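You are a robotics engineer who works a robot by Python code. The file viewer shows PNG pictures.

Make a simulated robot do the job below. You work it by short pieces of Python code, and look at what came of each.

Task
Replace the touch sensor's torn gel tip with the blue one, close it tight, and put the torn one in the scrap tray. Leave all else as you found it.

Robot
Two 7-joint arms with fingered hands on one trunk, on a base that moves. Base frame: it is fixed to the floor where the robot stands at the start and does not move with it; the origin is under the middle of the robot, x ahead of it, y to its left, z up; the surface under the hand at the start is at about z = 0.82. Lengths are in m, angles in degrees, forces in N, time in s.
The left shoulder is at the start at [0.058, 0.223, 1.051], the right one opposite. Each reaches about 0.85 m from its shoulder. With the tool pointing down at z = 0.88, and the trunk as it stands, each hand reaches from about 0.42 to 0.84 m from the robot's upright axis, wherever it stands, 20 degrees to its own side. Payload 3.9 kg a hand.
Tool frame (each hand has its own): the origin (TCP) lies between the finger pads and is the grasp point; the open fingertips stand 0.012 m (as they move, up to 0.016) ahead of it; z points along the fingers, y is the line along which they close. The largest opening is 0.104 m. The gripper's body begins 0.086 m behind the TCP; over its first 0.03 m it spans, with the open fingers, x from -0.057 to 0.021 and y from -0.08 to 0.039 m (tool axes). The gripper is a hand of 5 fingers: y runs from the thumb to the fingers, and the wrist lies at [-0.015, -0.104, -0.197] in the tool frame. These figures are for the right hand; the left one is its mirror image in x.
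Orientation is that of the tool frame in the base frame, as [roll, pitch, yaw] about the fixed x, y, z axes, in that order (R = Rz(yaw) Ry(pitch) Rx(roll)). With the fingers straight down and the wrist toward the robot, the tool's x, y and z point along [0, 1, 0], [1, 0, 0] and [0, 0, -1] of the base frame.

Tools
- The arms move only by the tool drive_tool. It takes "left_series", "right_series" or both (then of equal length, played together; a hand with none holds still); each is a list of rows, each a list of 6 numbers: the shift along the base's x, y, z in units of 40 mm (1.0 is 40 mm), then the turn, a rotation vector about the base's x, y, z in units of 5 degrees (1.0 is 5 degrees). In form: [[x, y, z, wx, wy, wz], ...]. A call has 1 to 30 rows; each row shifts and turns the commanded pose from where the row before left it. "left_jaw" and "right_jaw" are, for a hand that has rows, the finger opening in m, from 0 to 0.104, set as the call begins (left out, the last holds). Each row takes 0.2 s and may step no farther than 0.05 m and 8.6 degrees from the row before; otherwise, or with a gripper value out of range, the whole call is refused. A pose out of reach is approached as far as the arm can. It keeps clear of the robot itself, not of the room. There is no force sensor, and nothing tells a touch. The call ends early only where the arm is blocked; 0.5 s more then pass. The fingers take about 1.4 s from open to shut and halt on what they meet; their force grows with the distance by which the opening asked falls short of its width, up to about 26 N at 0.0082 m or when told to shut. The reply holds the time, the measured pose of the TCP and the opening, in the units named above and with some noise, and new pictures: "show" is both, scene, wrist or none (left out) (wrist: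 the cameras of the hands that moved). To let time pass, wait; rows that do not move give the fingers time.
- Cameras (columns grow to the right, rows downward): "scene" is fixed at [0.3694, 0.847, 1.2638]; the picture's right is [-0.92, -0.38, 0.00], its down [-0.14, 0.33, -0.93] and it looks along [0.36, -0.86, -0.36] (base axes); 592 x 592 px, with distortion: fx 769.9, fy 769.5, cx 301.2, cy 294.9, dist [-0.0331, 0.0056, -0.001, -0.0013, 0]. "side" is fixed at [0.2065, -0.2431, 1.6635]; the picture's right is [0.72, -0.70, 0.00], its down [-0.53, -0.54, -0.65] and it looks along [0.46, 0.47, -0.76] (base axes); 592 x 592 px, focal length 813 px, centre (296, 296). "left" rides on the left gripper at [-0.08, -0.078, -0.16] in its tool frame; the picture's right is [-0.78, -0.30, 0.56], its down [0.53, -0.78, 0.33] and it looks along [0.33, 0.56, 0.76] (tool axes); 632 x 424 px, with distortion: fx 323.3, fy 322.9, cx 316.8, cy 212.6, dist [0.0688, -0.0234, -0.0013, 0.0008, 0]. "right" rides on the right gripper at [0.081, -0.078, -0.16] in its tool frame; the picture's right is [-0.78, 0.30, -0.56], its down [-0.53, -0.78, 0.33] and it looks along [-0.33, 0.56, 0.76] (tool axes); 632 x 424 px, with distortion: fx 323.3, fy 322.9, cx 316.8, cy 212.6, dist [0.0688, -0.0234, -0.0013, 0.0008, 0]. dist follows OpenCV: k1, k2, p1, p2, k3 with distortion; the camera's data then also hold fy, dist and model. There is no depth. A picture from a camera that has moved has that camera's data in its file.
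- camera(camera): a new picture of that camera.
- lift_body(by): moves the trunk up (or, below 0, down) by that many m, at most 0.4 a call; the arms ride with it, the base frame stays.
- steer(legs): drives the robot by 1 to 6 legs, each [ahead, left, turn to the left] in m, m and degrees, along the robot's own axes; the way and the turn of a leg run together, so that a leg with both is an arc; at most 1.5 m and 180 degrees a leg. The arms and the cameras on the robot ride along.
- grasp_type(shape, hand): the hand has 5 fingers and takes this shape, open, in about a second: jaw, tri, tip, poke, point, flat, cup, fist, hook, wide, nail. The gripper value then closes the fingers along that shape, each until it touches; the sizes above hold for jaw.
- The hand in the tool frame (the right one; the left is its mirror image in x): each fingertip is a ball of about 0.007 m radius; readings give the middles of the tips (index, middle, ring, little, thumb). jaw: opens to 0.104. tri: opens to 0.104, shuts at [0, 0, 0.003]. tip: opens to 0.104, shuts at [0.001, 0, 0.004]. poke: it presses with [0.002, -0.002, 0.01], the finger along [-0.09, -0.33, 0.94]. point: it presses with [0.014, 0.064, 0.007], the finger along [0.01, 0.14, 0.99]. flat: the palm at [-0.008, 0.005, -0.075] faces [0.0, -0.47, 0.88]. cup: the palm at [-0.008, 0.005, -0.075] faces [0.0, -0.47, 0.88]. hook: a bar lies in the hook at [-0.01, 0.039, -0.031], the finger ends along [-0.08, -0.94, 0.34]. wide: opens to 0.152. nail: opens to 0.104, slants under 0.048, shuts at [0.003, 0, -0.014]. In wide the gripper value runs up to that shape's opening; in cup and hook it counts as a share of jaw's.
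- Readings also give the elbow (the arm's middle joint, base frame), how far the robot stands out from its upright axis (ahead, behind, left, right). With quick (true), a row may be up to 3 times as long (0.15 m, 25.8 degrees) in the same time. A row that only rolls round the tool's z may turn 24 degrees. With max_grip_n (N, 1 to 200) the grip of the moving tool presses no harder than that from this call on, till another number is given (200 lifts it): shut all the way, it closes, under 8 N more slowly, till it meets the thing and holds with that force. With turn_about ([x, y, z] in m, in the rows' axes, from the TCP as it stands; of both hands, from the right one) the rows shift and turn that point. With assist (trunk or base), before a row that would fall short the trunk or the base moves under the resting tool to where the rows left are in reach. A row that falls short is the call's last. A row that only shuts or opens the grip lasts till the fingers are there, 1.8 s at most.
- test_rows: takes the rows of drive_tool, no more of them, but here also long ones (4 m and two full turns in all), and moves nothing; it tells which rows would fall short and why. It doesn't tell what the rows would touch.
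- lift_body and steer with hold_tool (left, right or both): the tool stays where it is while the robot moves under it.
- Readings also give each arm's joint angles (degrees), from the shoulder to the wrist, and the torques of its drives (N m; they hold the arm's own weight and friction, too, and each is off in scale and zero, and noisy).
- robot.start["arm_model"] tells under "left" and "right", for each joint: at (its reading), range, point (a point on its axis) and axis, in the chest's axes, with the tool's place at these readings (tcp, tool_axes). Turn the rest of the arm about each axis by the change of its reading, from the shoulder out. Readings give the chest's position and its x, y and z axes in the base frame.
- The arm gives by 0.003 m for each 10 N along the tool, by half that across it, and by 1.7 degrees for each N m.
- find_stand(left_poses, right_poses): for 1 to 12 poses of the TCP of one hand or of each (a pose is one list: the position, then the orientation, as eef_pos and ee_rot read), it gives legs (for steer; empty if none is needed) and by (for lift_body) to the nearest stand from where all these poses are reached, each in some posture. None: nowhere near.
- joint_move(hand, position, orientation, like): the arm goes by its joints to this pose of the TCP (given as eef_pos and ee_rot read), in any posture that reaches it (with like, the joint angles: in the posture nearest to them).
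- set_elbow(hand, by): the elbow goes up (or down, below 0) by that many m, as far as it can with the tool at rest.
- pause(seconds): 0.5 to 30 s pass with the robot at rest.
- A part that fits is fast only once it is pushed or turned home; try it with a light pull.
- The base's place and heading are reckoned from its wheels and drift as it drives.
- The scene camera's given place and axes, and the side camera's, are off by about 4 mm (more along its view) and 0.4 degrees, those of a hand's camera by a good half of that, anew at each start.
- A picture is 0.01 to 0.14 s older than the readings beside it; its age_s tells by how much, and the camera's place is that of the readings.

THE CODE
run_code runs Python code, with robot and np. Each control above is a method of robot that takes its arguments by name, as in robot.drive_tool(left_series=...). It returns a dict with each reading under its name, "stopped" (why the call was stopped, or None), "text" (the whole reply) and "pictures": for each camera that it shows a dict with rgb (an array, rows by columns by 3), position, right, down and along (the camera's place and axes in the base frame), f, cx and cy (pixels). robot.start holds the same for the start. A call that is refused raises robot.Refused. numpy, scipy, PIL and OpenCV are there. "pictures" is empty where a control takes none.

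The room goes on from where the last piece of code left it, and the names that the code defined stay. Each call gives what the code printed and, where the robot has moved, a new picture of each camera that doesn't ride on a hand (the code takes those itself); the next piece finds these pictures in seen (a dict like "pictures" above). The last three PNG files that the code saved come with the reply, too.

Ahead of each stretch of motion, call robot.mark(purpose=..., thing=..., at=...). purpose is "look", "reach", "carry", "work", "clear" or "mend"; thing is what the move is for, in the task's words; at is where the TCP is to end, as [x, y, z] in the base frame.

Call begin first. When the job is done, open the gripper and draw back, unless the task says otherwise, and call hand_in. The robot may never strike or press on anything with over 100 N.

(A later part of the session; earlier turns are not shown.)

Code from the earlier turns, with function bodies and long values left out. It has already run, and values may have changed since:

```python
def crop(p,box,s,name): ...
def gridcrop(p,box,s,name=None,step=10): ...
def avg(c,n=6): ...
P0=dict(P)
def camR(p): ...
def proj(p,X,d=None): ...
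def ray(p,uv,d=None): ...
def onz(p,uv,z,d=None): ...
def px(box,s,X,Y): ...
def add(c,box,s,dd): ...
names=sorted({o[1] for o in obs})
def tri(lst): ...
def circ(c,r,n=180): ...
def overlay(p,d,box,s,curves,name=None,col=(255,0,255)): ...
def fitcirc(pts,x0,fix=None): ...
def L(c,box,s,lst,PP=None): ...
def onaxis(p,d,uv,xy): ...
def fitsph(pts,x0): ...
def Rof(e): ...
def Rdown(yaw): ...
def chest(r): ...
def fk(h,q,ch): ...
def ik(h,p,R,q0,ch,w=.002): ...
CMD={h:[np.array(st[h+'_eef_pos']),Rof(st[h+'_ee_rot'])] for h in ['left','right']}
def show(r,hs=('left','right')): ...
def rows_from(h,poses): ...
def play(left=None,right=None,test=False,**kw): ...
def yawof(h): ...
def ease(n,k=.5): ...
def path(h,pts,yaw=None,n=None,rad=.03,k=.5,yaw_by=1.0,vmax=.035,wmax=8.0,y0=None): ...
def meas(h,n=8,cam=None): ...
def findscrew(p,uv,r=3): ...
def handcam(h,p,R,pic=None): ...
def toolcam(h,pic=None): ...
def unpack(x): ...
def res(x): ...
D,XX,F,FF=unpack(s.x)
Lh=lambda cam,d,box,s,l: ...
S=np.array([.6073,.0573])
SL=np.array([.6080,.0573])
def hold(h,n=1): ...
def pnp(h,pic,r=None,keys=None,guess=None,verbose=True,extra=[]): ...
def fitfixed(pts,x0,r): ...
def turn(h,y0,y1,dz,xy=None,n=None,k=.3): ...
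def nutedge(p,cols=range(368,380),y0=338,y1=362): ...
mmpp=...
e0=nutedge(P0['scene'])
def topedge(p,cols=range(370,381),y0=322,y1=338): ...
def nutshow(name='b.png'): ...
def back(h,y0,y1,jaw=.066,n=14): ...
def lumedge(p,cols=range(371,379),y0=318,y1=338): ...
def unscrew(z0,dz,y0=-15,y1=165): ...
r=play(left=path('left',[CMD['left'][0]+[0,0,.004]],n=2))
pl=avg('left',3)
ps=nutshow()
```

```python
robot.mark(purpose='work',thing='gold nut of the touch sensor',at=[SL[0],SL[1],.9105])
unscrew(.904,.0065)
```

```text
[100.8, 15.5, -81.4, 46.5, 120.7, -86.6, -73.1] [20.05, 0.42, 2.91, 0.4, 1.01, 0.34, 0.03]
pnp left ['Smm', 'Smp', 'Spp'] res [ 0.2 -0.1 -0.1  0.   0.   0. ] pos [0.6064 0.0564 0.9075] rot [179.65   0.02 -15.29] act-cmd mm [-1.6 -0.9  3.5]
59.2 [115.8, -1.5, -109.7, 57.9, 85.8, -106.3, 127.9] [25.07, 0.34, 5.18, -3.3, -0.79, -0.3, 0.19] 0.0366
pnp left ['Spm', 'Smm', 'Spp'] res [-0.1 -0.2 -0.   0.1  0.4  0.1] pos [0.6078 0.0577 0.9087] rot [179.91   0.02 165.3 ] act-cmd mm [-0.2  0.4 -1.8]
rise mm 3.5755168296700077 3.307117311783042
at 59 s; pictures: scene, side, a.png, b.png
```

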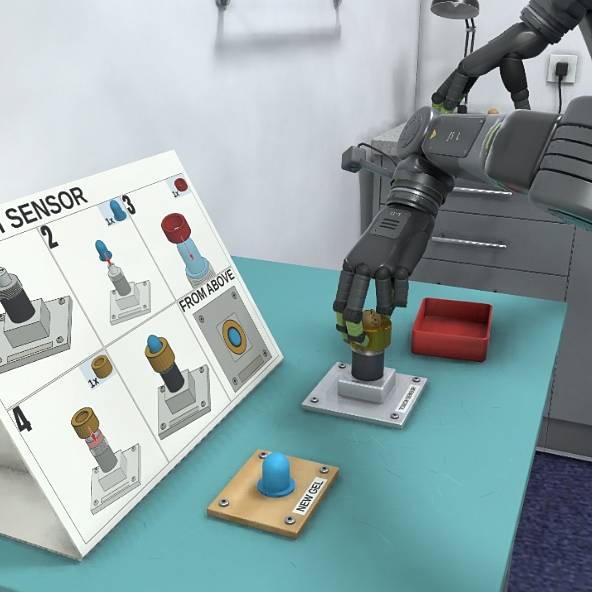

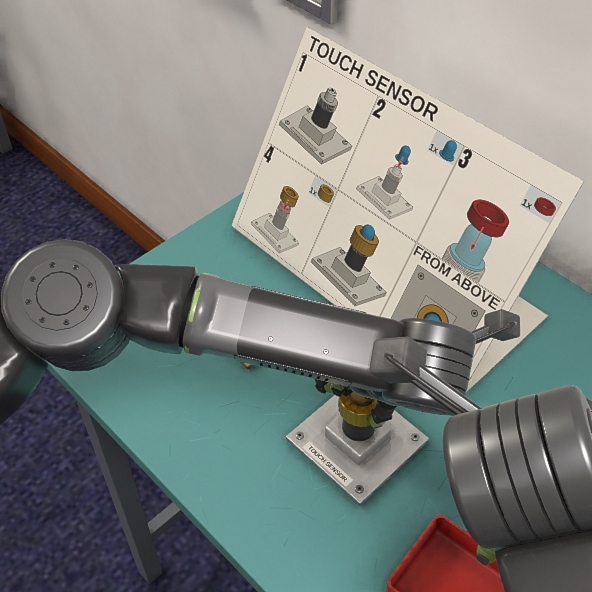

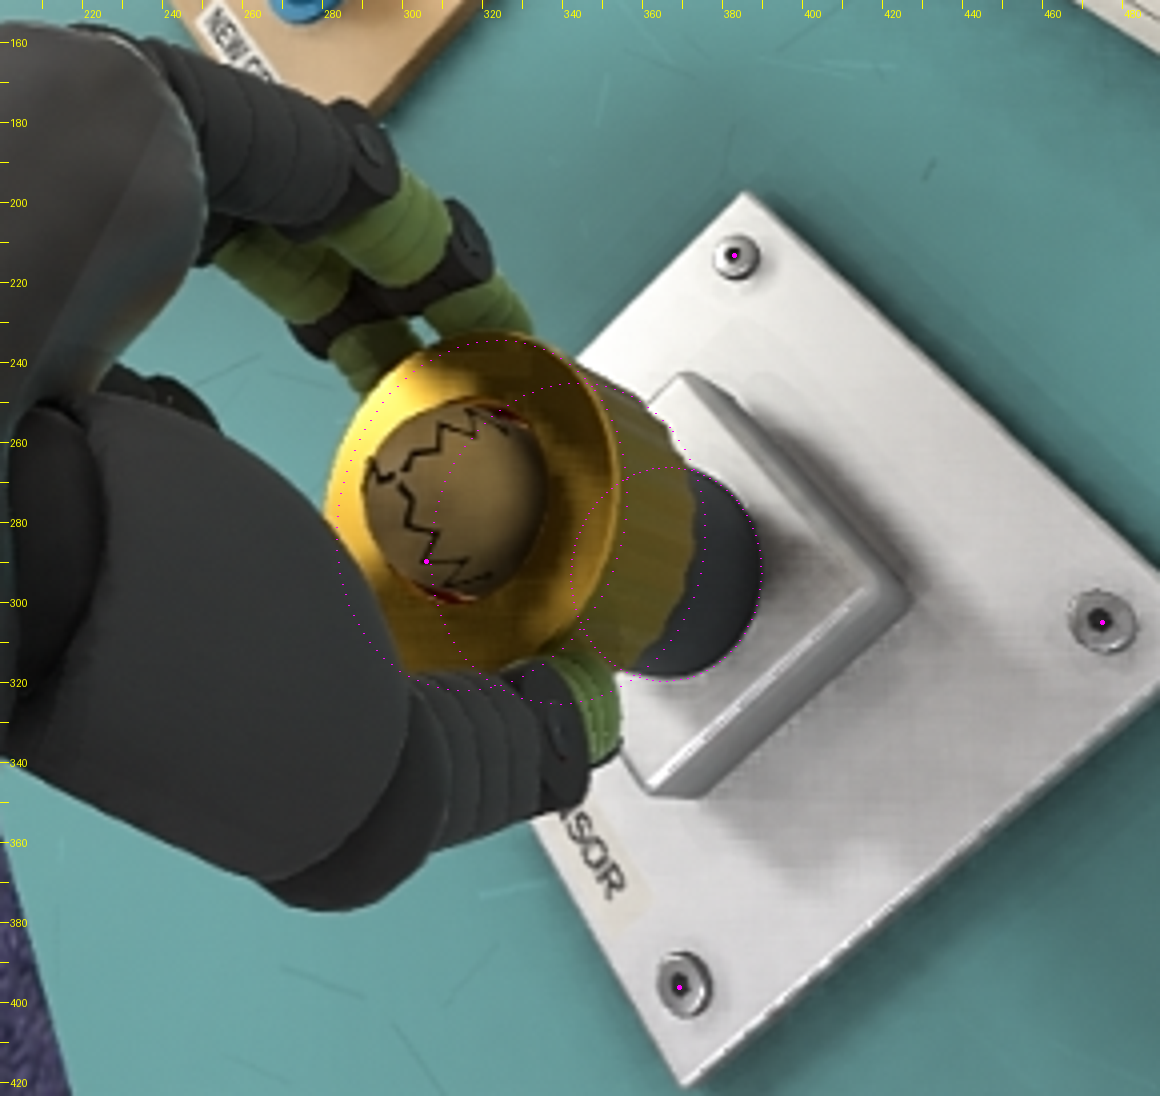

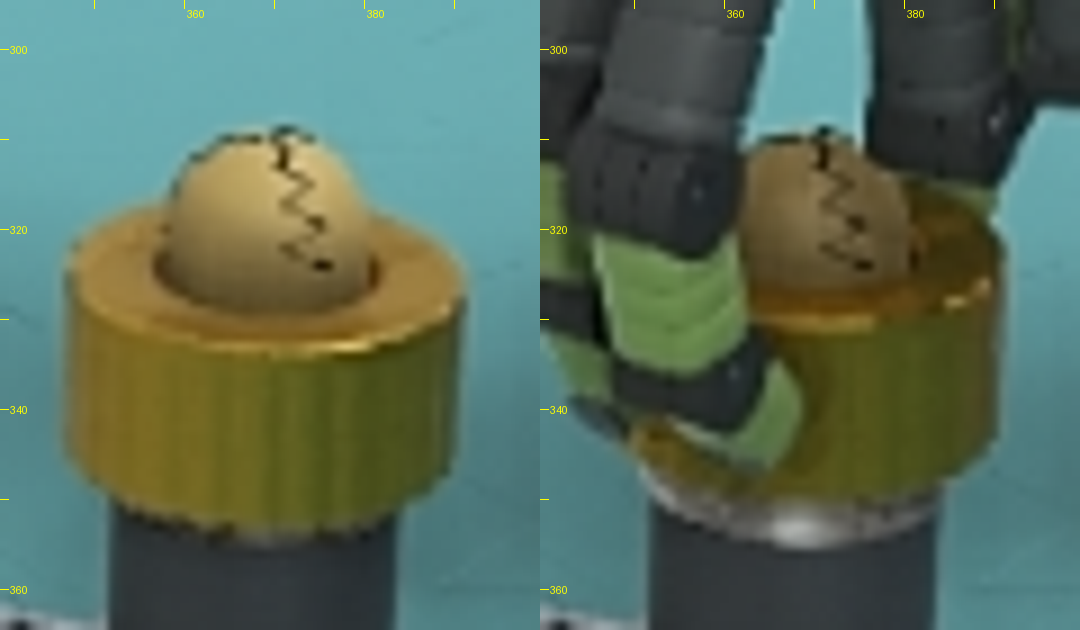

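```python
robot.mark(purpose='work',thing='gold nut of the touch sensor',at=[SL[0],SL[1],.9115])
unscrew(.9045,.007)
```

```text
[100.7, 15.8, -80.6, 46.9, 120.1, -86.8, -72.7] [19.97, 0.27, 2.95, 0.61, 0.96, 0.33, 0.05]
pnp left ['Smm', 'Smp', 'Spp'] res [-0.2  0.   0.2  0.3 -0.  -0.4] pos [0.606  0.0575 0.9078] rot [179.43  -0.14 -15.3 ] act-cmd mm [-2.   0.2  3.3]
70.5 [114.5, -1.4, -107.8, 57.2, 83.8, -107.4, 127.0] [24.88, 0.73, 4.51, -3.06, -0.88, -0.62, 0.18] 0.0372
pnp left ['Spm', 'Smm', 'Spp'] res [-0.2 -0.   0.   0.1  0.6 -0.1] pos [0.608  0.0576 0.9089] rot [179.86  -0.36 165.11] act-cmd mm [-0.   0.3 -2.6]
rise mm 4.434257034050763 4.074660484829377
at 70 s; pictures: scene, side, a.png, b.png
```

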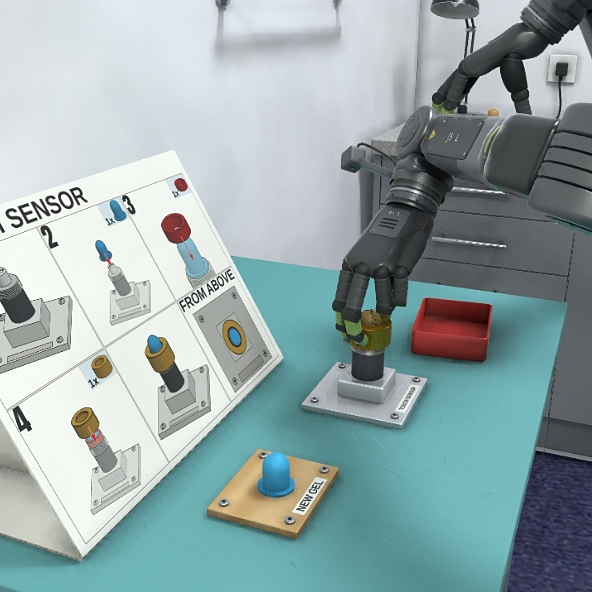

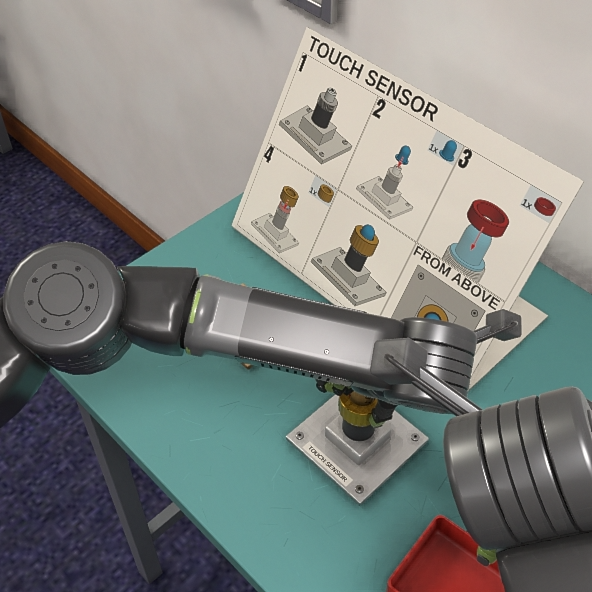

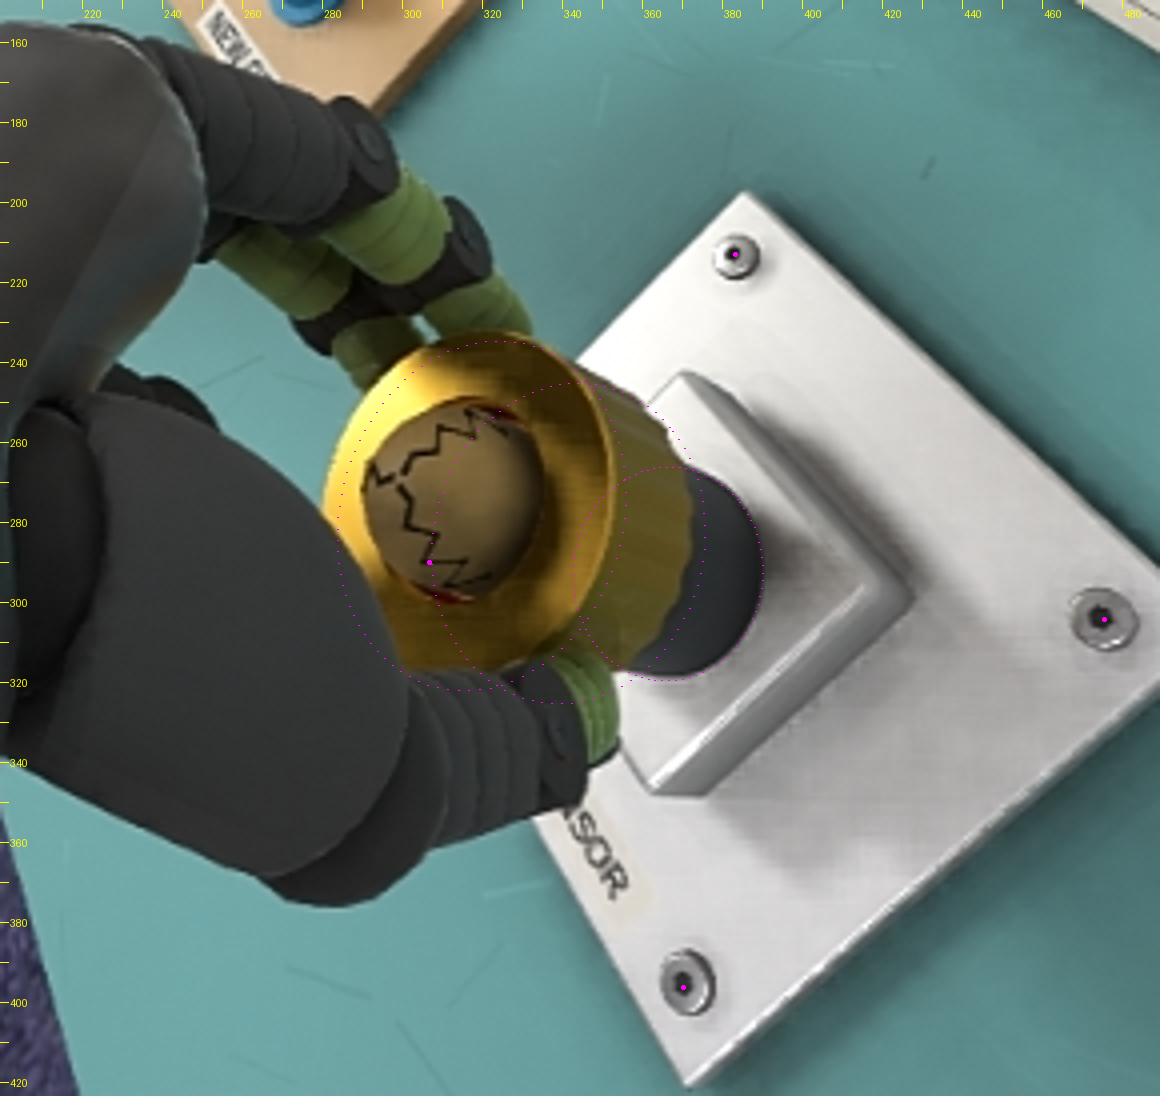

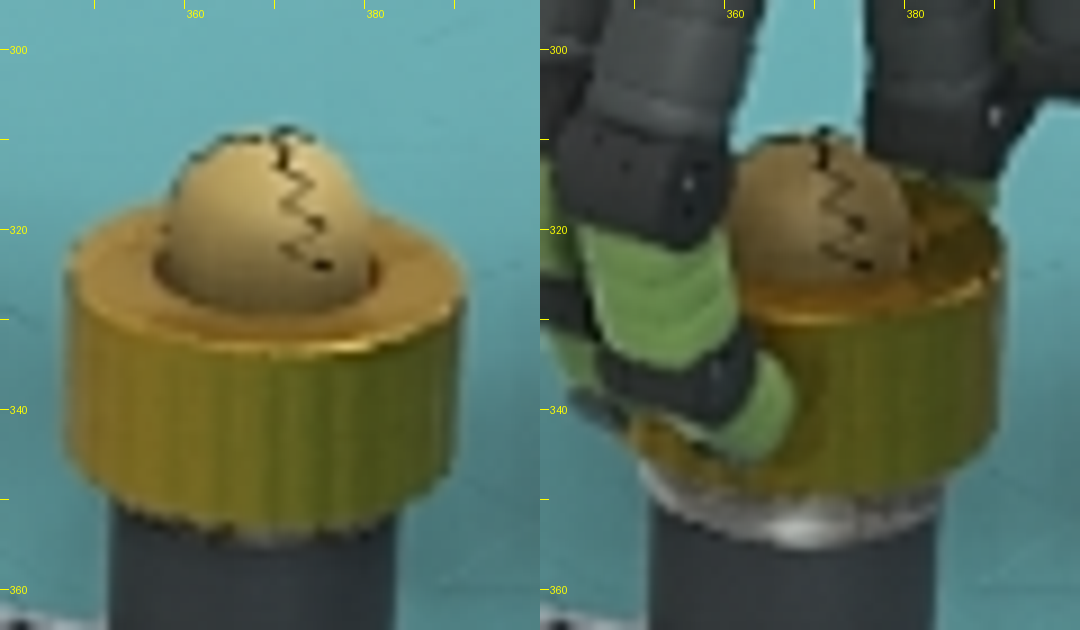

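```python
robot.mark(purpose='work',thing='gold nut of the touch sensor',at=[SL[0],SL[1],.912])
unscrew(.905,.007)
```

```text
[101.8, 15.9, -82.7, 47.1, 122.0, -86.1, -72.6] [20.06, -0.01, 2.82, 0.41, 0.95, 0.49, 0.08]
pnp left ['Smm', 'Smp', 'Spp'] res [ 0.1  0.  -0.  -0.  -0.  -0. ] pos [0.6066 0.0565 0.9073] rot [179.64  -0.01 -14.83] act-cmd mm [-1.4 -0.8  2.3]
82.0 [116.7, -1.7, -109.8, 57.3, 86.5, -106.6, 126.9] [18.89, 2.49, 2.36, -2.73, -0.31, -0.35, 0.02] 0.0379
pnp left ['Spm', 'Smm', 'Spp'] res [-0.2 -0.3  0.   0.2  0.3  0.1] pos [0.6074 0.0564 0.9143] rot [179.9   -0.16 165.26] act-cmd mm [-0.6 -0.9  2.3]
rise mm 10.785376189511325 6.686066842186368
at 82 s; pictures: scene, side, a.png, b.png
```

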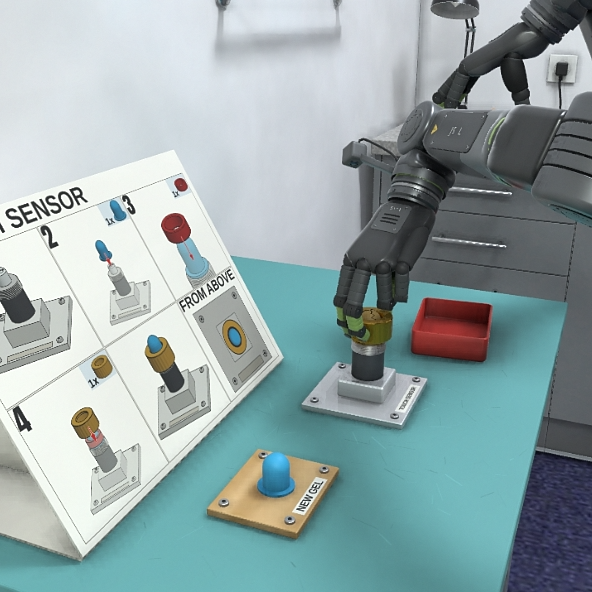

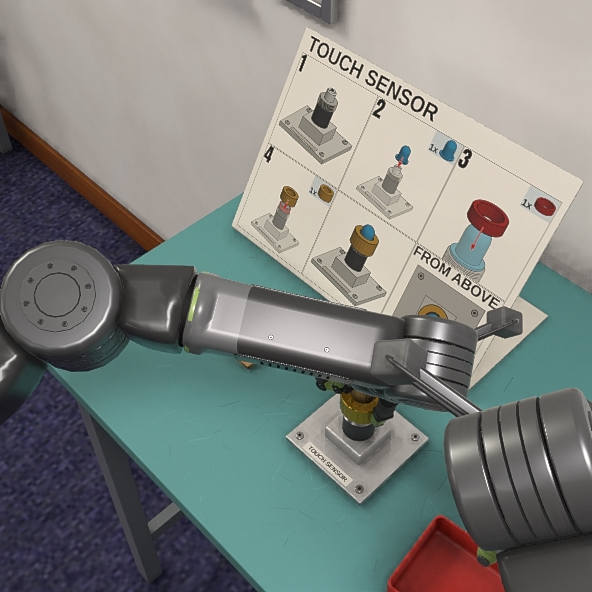

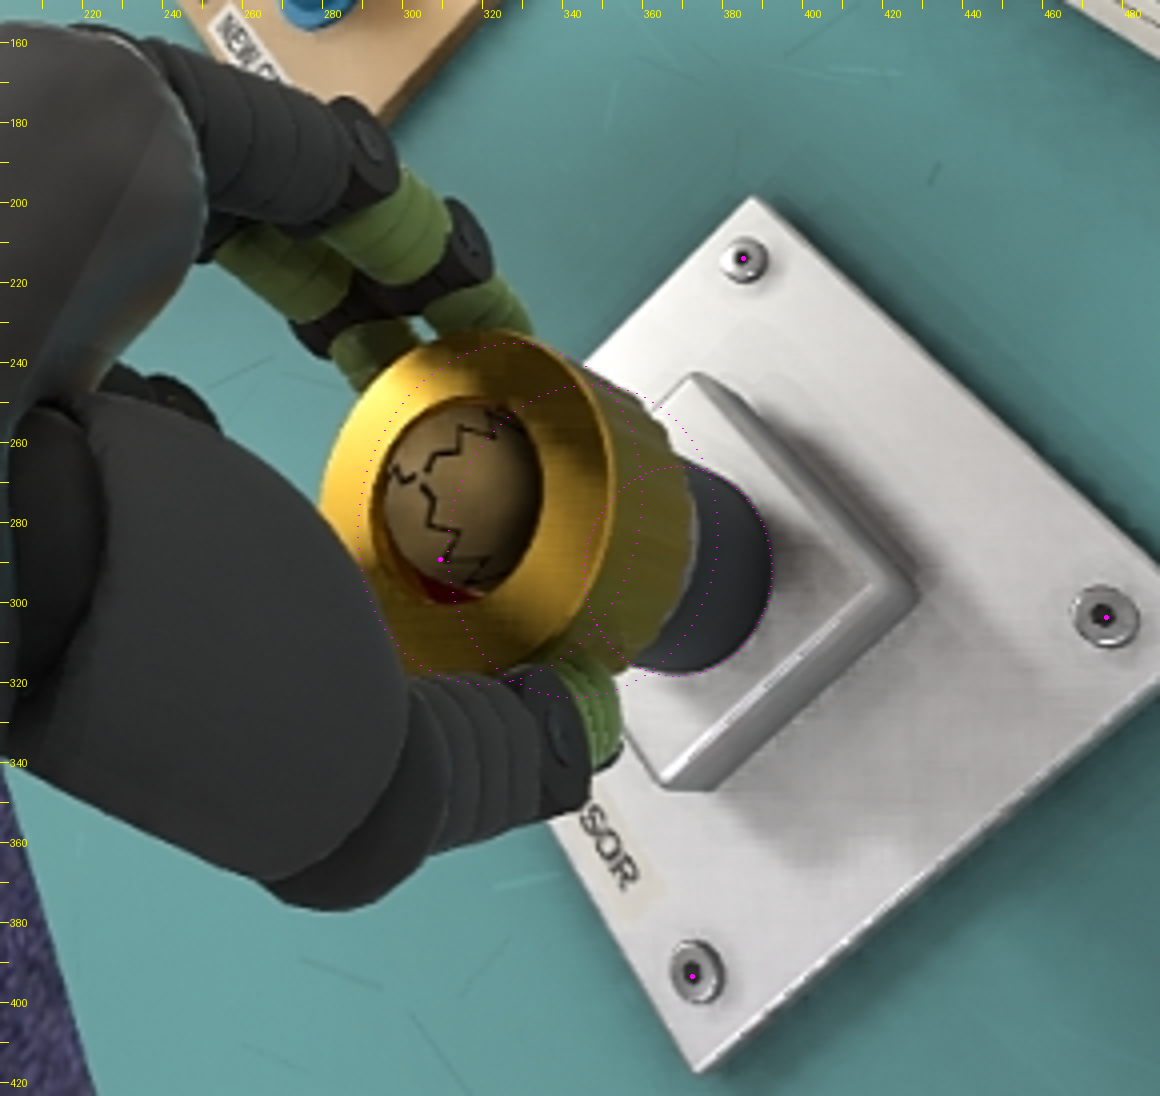

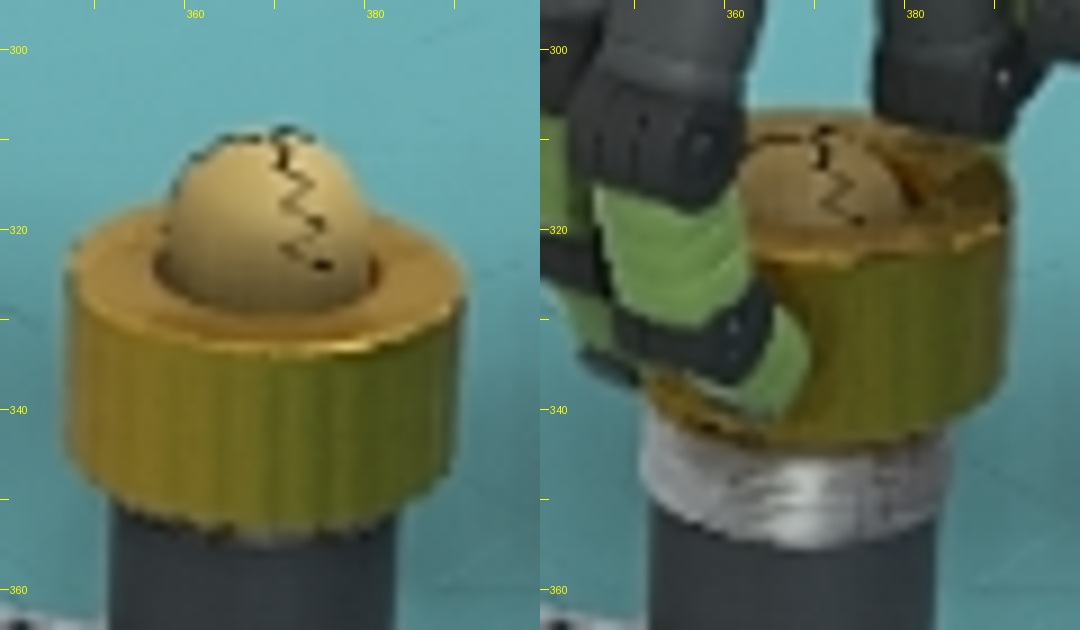

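```python
PLn=avg('left',4); p,R,hc=pnp('left',PLn,keys=['Spm','Smm','Spp'])
pts=Lh(hc,D['left'],(200,150),4,[(320,495),(362,390),(490,328),(575,370),(614,480),(590,595),(520,662),(450,677)])
c,e=fitfixed(pts,np.r_[S,.9226],.0252); print('nut top',c,e,'tool',R.inv().apply(c-p))
c1=tri([ray(P0['scene'],px((290,285),7,783,972),D['scene']),ray(P0['side'],px((275,355),7,77,570),D['side'])]); print('plate top corner',c1)
print('bottom',onaxis(P0['scene'],D['scene'],px((290,285),7,783,1008),c1[:2]))
c2=tri([ray(P0['scene'],px((195,420),7,713,793),D['scene']),ray(P0['side'],px((180,265),8,102,428),D['side'])]); print('gel plate top corner',c2)
print('bottom',onaxis(P0['scene'],D['scene'],px((195,420),7,712,833),c2[:2]))
N=np.array([.505,.19])
ps=path('left',[np.r_[SL,.975],np.r_[N,.955],np.r_[N,.845]],yaw=120,rad=.03,vmax=.028)
for q,Q in ps: print(q,np.round(Q.as_euler('xyz',degrees=True)[2],1))
play(left=ps,test=True)
```

```text
pnp left ['Spm', 'Smm', 'Spp'] res [-0.2 -0.3  0.   0.2  0.3  0.1] pos [0.6074 0.0564 0.9143] rot [179.9   -0.16 165.26] act-cmd mm [-0.6 -0.9  2.3]
nut top [0.6083 0.0554 0.9234] [ 0.11  0.49 -0.49 -0.3   0.03  0.9   0.05 -0.87] tool [-0.001  -0.0007 -0.0091]
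plate top corner [0.5476 0.1165 0.8268]
bottom [0.5475 0.1165 0.8204]
gel plate top corner [0.5831 0.3322 0.826 ]
bottom [0.5831 0.3322 0.8198]
[0.608  0.0573 0.9247] 163.2
[0.608  0.0573 0.9411] 160.9
[0.6063 0.0595 0.9602] 158.2
[0.5955 0.0734 0.9716] 155.1
[0.5809 0.0923 0.9697] 151.7
[0.5654 0.1122 0.9667] 148.1
[0.5493 0.1329 0.9636] 144.4
[0.5332 0.1537 0.9605] 140.6
[0.5172 0.1742 0.9564] 136.9
[0.5064 0.1882 0.9394] 133.3
[0.505  0.19   0.9156] 129.9
[0.505  0.19   0.8936] 126.8
[0.505  0.19   0.8741] 124.1
[0.505  0.19   0.8577] 121.8
[0.505 0.19  0.845] 120.0
every row is in reach
left fingertips at the last pose, as now bent (base frame): [[0.531, 0.195, 0.844], [0.522, 0.211, 0.844], [0.487, 0.209, 0.914], [0.48, 0.219, 0.919], [0.477, 0.174, 0.845]]
at 82 s; pictures: scene, side
```

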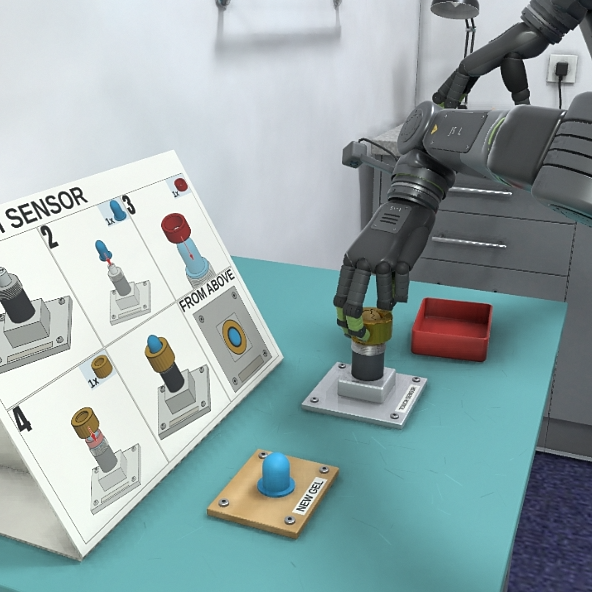

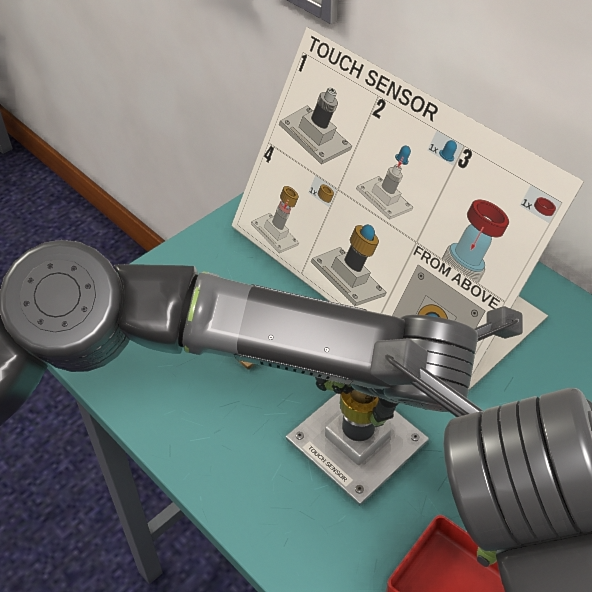

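```python
robot.mark(purpose='carry',thing='gold nut of the touch sensor',at=[N[0],N[1],.835])
r=play(left=path('left',[np.r_[SL,.962]],n=7)); show(r,['left'])
ps=avg('scene',5); gridcrop(ps,(325,255,415,385),8,'a.png')
pl=avg('left',4); p,R,hc=pnp('left',pl,keys=['Spm','Smm','Spp']); gridcrop(pl,(240,170,490,424),4,'b.png')
```

```text
t 83.9 stopped None
left pos [0.6074, 0.0567, 0.9667] rot [179.8, -0.2, 165.0] open 0.0384 | cmd [0.608  0.0573 0.962 ] [180.   0. 165.]
   q [117.1, -1.7, -101.0, 53.6, 80.2, -113.6, 121.8] tau [19.4, 2.62, 1.88, -1.85, -0.43, -0.16, 0.04]
   tips [[-0.0081, 0.0269, 0.0039], [0.0081, 0.027, 0.0037], [0.025, -0.004, -0.0665], [0.0366, -0.0044, -0.0709], [-0.0006, -0.0312, 0.0036]]
pnp left ['Spm', 'Smm', 'Spp'] res [-0.  -0.2 -0.   0.1  0.2  0.2] pos [0.608  0.056  0.9653] rot [179.89  -0.19 165.06] act-cmd mm [-0.  -1.3  3.3]
at 84 s; pictures: scene, side, a.png, b.png
```

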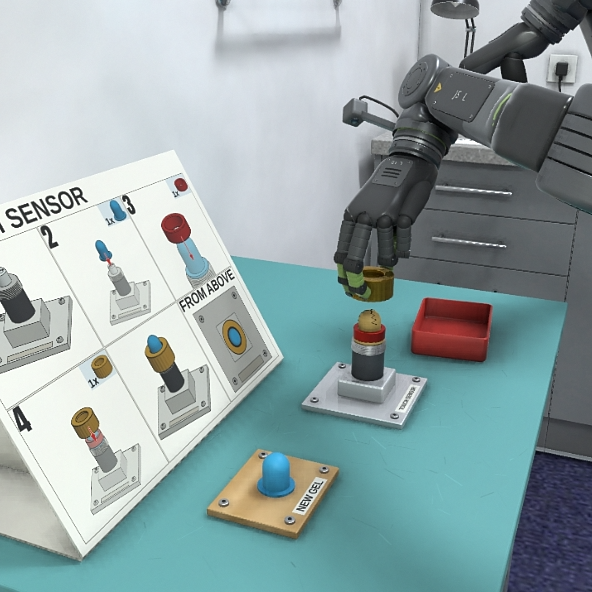

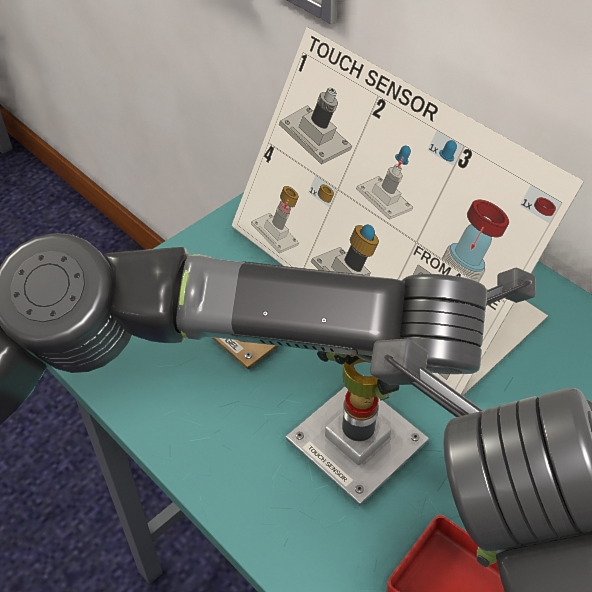

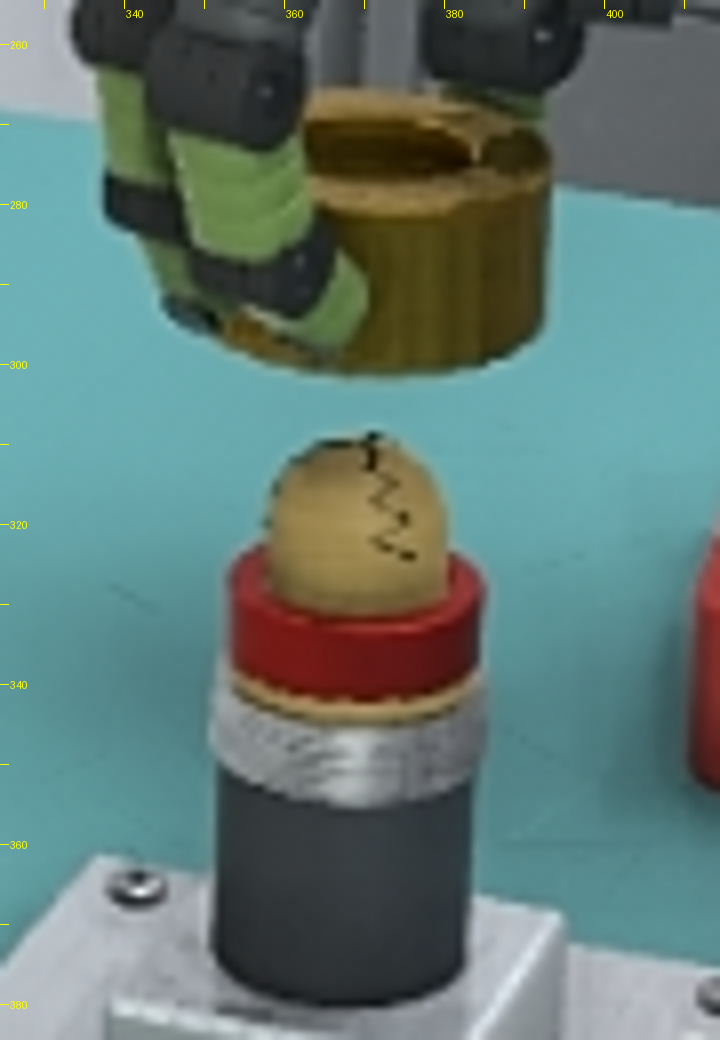

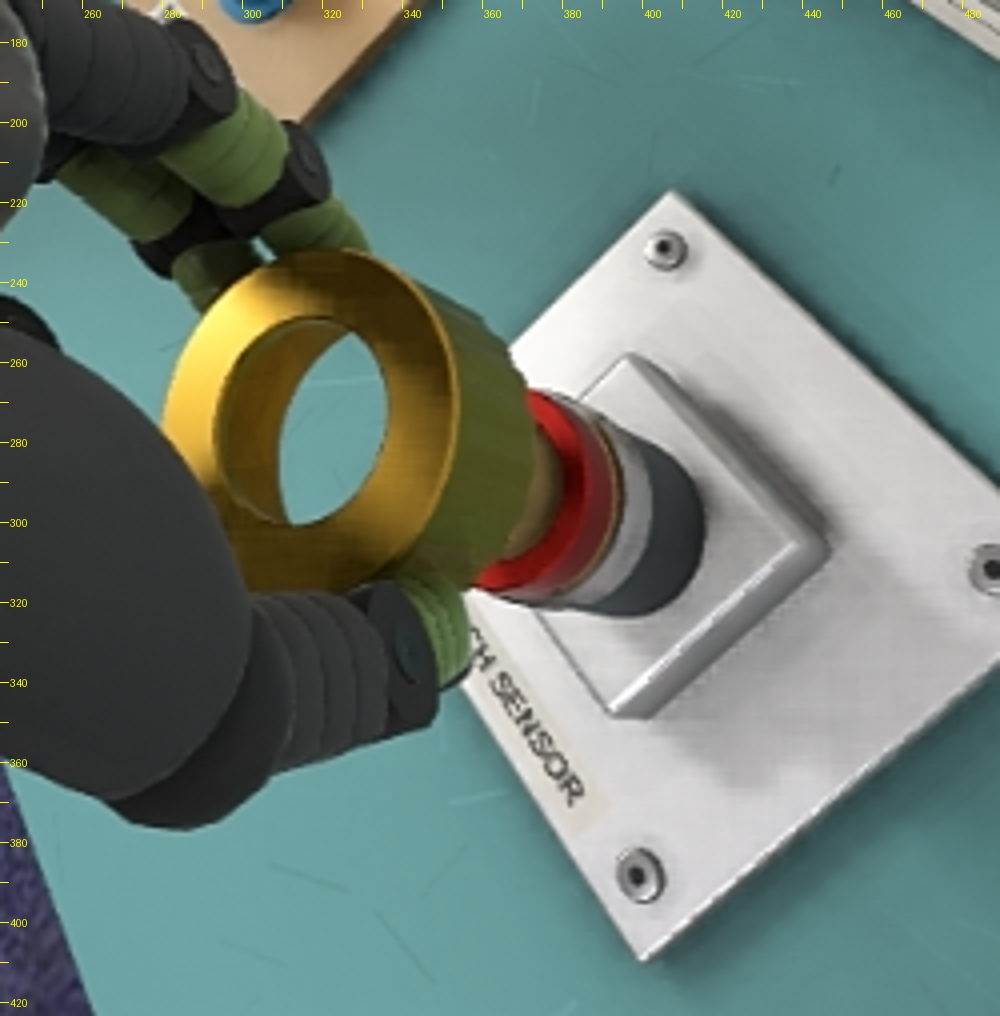

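```python
for nm,Y,rr in [('ring top',620,.0182),('ring bottom',701,.0182),('flange bottom',724,.0182),('thread bottom',807,.0198)]:
    c,v=ray(ps,px((325,255),8,355,Y),D['scene']); u=v[:2]/np.linalg.norm(v[:2]); print(nm,onaxis(ps,D['scene'],px((325,255),8,355,Y),S-u*rr))
a=onaxis(ps,D['scene'],px((325,255),8,229,620),S);b=onaxis(ps,D['scene'],px((325,255),8,484,620),S); print('ring d',np.linalg.norm(a-b),(a+b)/2)
a=onaxis(ps,D['scene'],px((325,255),8,212,730),S);b=onaxis(ps,D['scene'],px((325,255),8,488,730),S); print('thread d',np.linalg.norm(a-b),(a+b)/2)
PSring0=ps
pp=path('left',[np.r_[N,.962],np.r_[N,.842]],yaw=120,rad=.05,vmax=.03,k=.7)+[(np.r_[N,z],Rdown(120)) for z in (.837,.834,.8325)]
robot.mark(purpose='carry',thing='gold nut of the touch sensor',at=[N[0],N[1],.835])
r=play(left=pp); show(r,['left'])
pl=avg('left',4); p,R,hc=pnp('left',pl); gridcrop(pl,(200,100,632,424),2.5,'b.png')
overlay(avg('scene',4),D['scene'],(380,390,490,500),8,[circ(np.r_[N,.82],.0252),circ(np.r_[N,.845],.0252)],'a.png')
```

```text
ring top [0.6018 0.0746 0.9107]
ring bottom [0.6013 0.0745 0.8981]
flange bottom [0.6012 0.0745 0.8945]
thread bottom [0.6003 0.0759 0.8822]
ring d 0.03679313302217142 [0.6067 0.0576 0.9029]
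thread d 0.040109012099422116 [0.607  0.0577 0.8854]
t 87.4 stopped None
left pos [0.5012, 0.1898, 0.8366] rot [179.9, -0.3, 120.2] open 0.0381 | cmd [0.505  0.19   0.8325] [-180.    0.  120.]
   q [118.4, 39.8, -117.0, 118.9, 60.3, -83.3, 113.1] tau [14.21, -1.08, 3.85, -0.64, -0.32, -0.01, 0.03]
   tips [[-0.0081, 0.0269, 0.0039], [0.0081, 0.027, 0.0037], [0.025, -0.004, -0.0665], [0.0366, -0.0044, -0.0709], [-0.0006, -0.0312, 0.0036]]
pnp left ['Gmm', 'Gpm', 'Smp', 'Spp'] res [ 0.2  0.  -0.1  0.1 -0.4  0.   0.3 -0.1] pos [0.5028 0.19   0.8364] rot [-179.99   -0.08  119.83] act-cmd mm [-2.2  0.   3.9]
at 87 s; pictures: scene, side, b.png, a.png
```

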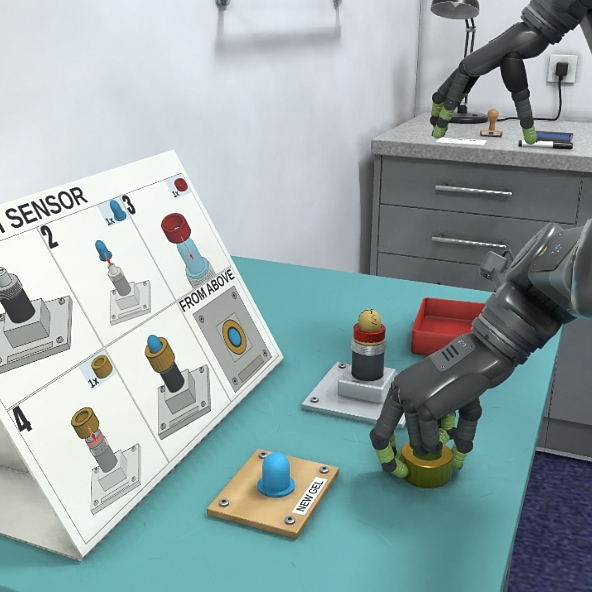

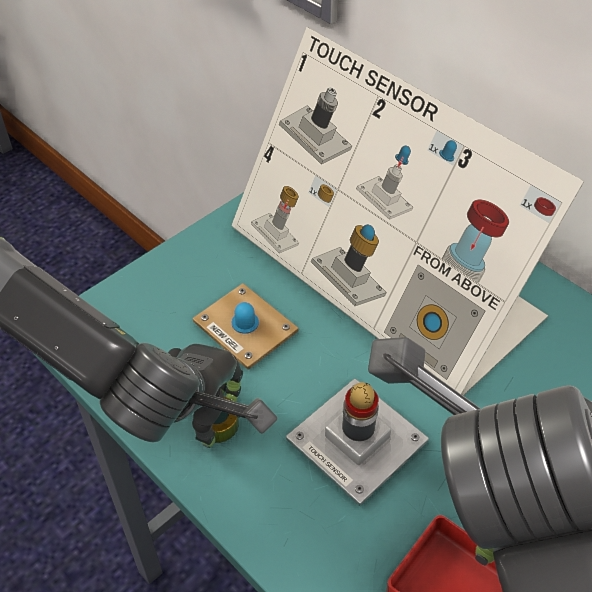

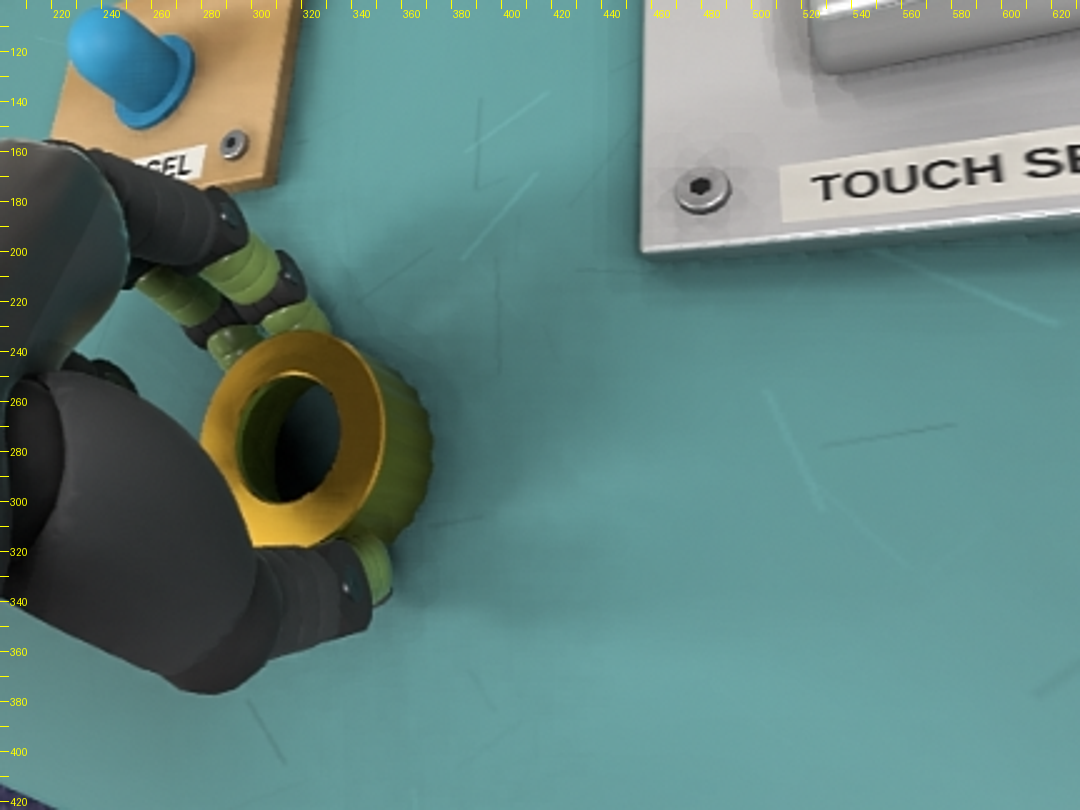

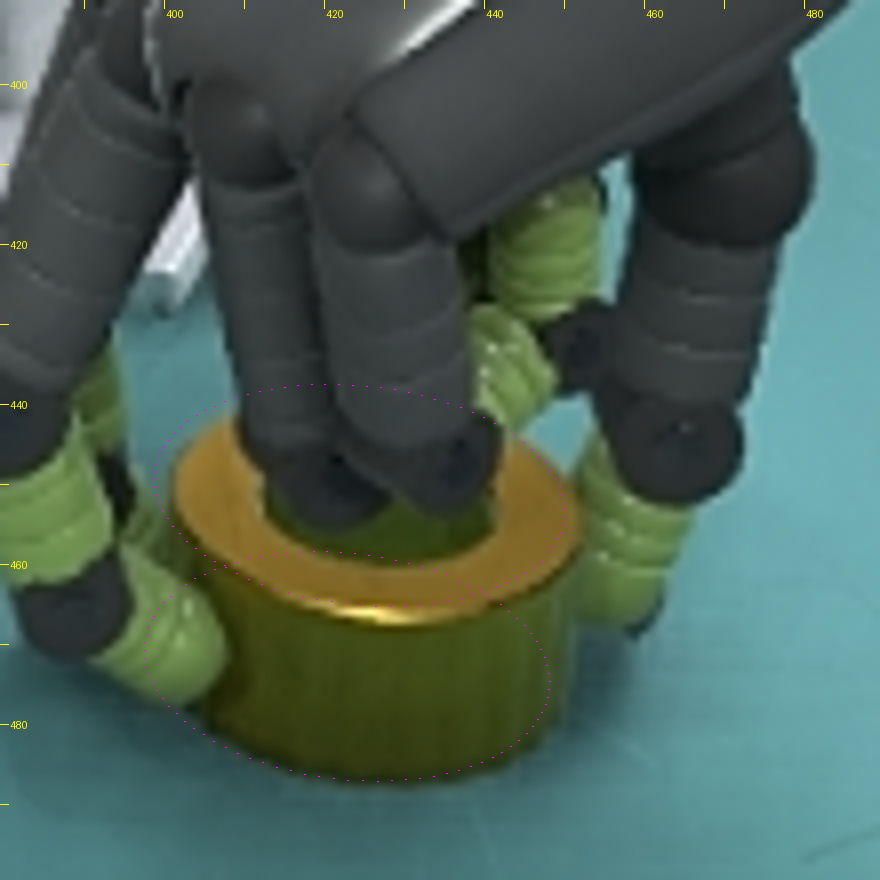

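```python
NUTPOSE=(CMD['left'][0].copy(),p.copy(),R)
CMD['right']=[np.array([.5314,-.170,1.1027]),Rof([-179.8,0,89.9])]
pl_=hold('left')+path('left',[np.r_[N,.885],[.485,.24,.89]],yaw=90,rad=.025,n=8)
pr_=hold('right',2)+path('right',[[S[0],S[1]-.02,1.0],[S[0],S[1],.955]],yaw=105,rad=.05,n=12)
play(left=pl_,right=pr_,test=True)
robot.mark(purpose='clear',thing='gold nut of the touch sensor',at=[.485,.24,.89])
r=play(left=pl_,left_jaw=.068); show(r,['left'])
robot.mark(purpose='reach',thing='red ring of the touch sensor',at=[S[0],S[1],.9085])
r=robot.grasp_type(shape='tri',hand='right')
r=play(right=pr_[2:],right_jaw=.06); show(r,['right'])
pr=avg('right',5); PR1=pr; RR1=r; p,R,hc=pnp('right',pr)
overlay(hc,D['right'],(110,170,400,424),4,[circ(np.r_[S,.9107],.0183),circ(np.r_[S,.898],.0183),circ(np.r_[S,.8495],.0189)]+[XX[n][None] for n in names if n[0]=='S']+[(p+R.apply(t))[None] for t in r['right_fingertips']],'a.png')
ps=avg('scene',4); PS1=ps
overlay(ps,D['scene'],(320,240,440,360),8,[circ(np.r_[S,.9107],.0183)]+[(p+R.apply(t))[None] for t in r['right_fingertips']],'b.png')
```

```text
every row is in reach
left fingertips at the last pose, as now bent (base frame): [[0.51, 0.23, 0.889], [0.51, 0.247, 0.889], [0.479, 0.264, 0.959], [0.478, 0.276, 0.964], [0.452, 0.238, 0.89]]
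right fingertips at the last pose, as now bent (base frame): [[0.661, 0.077, 0.954], [0.666, 0.061, 0.953], [0.671, 0.045, 0.957], [0.673, 0.03, 0.976], [0.55, 0.041, 0.955]]
t 90.9 stopped None
left pos [0.4834, 0.2408, 0.8924] rot [179.9, 0.3, 89.9] open 0.0685 | cmd [0.485 0.24  0.89 ] [180.   0.  90.]
   q [128.1, 62.3, -116.0, 125.7, 65.7, -65.8, 69.7] tau [10.5, -2.91, 4.05, -1.01, -0.39, 0.39, 0.07]
   tips [[-0.0097, 0.0412, 0.0042], [0.0078, 0.0414, 0.0039], [0.0249, -0.0069, -0.0547], [0.0359, -0.0094, -0.0622], [-0.0005, -0.0423, 0.0031]]
t 95.4 stopped None
right pos [0.6066, 0.0558, 0.9563] rot [179.7, 0.1, 105.2] open 0.0603 | cmd [0.6073 0.0573 0.955 ] [-180.    0.  105.]
   q [103.4, 8.7, -76.5, 77.4, -119.2, 81.8, -127.7] tau [16.15, -0.13, 6.6, -0.7, -0.48, -0.57, -0.01]
   tips [[0.009, 0.0371, 0.004], [-0.0092, 0.0375, 0.0036], [-0.0251, -0.007, -0.0548], [-0.0356, -0.008, -0.061], [0.0002, -0.038, 0.0028]]
pnp right ['Gmm', 'Gpm', 'Gpp', 'Smm', 'Smp', 'Spm', 'Spp'] res [-0.  -0.  -0.1 -0.1  0.2  0.  -0.   0.1 -0.   0.   0.1 -0.1 -0.1  0. ] pos [0.6054 0.0564 0.957 ] rot [179.72   0.11 104.9 ] act-cmd mm [-1.9 -0.9  2. ]
at 95 s; pictures: scene, side, a.png, b.png
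```

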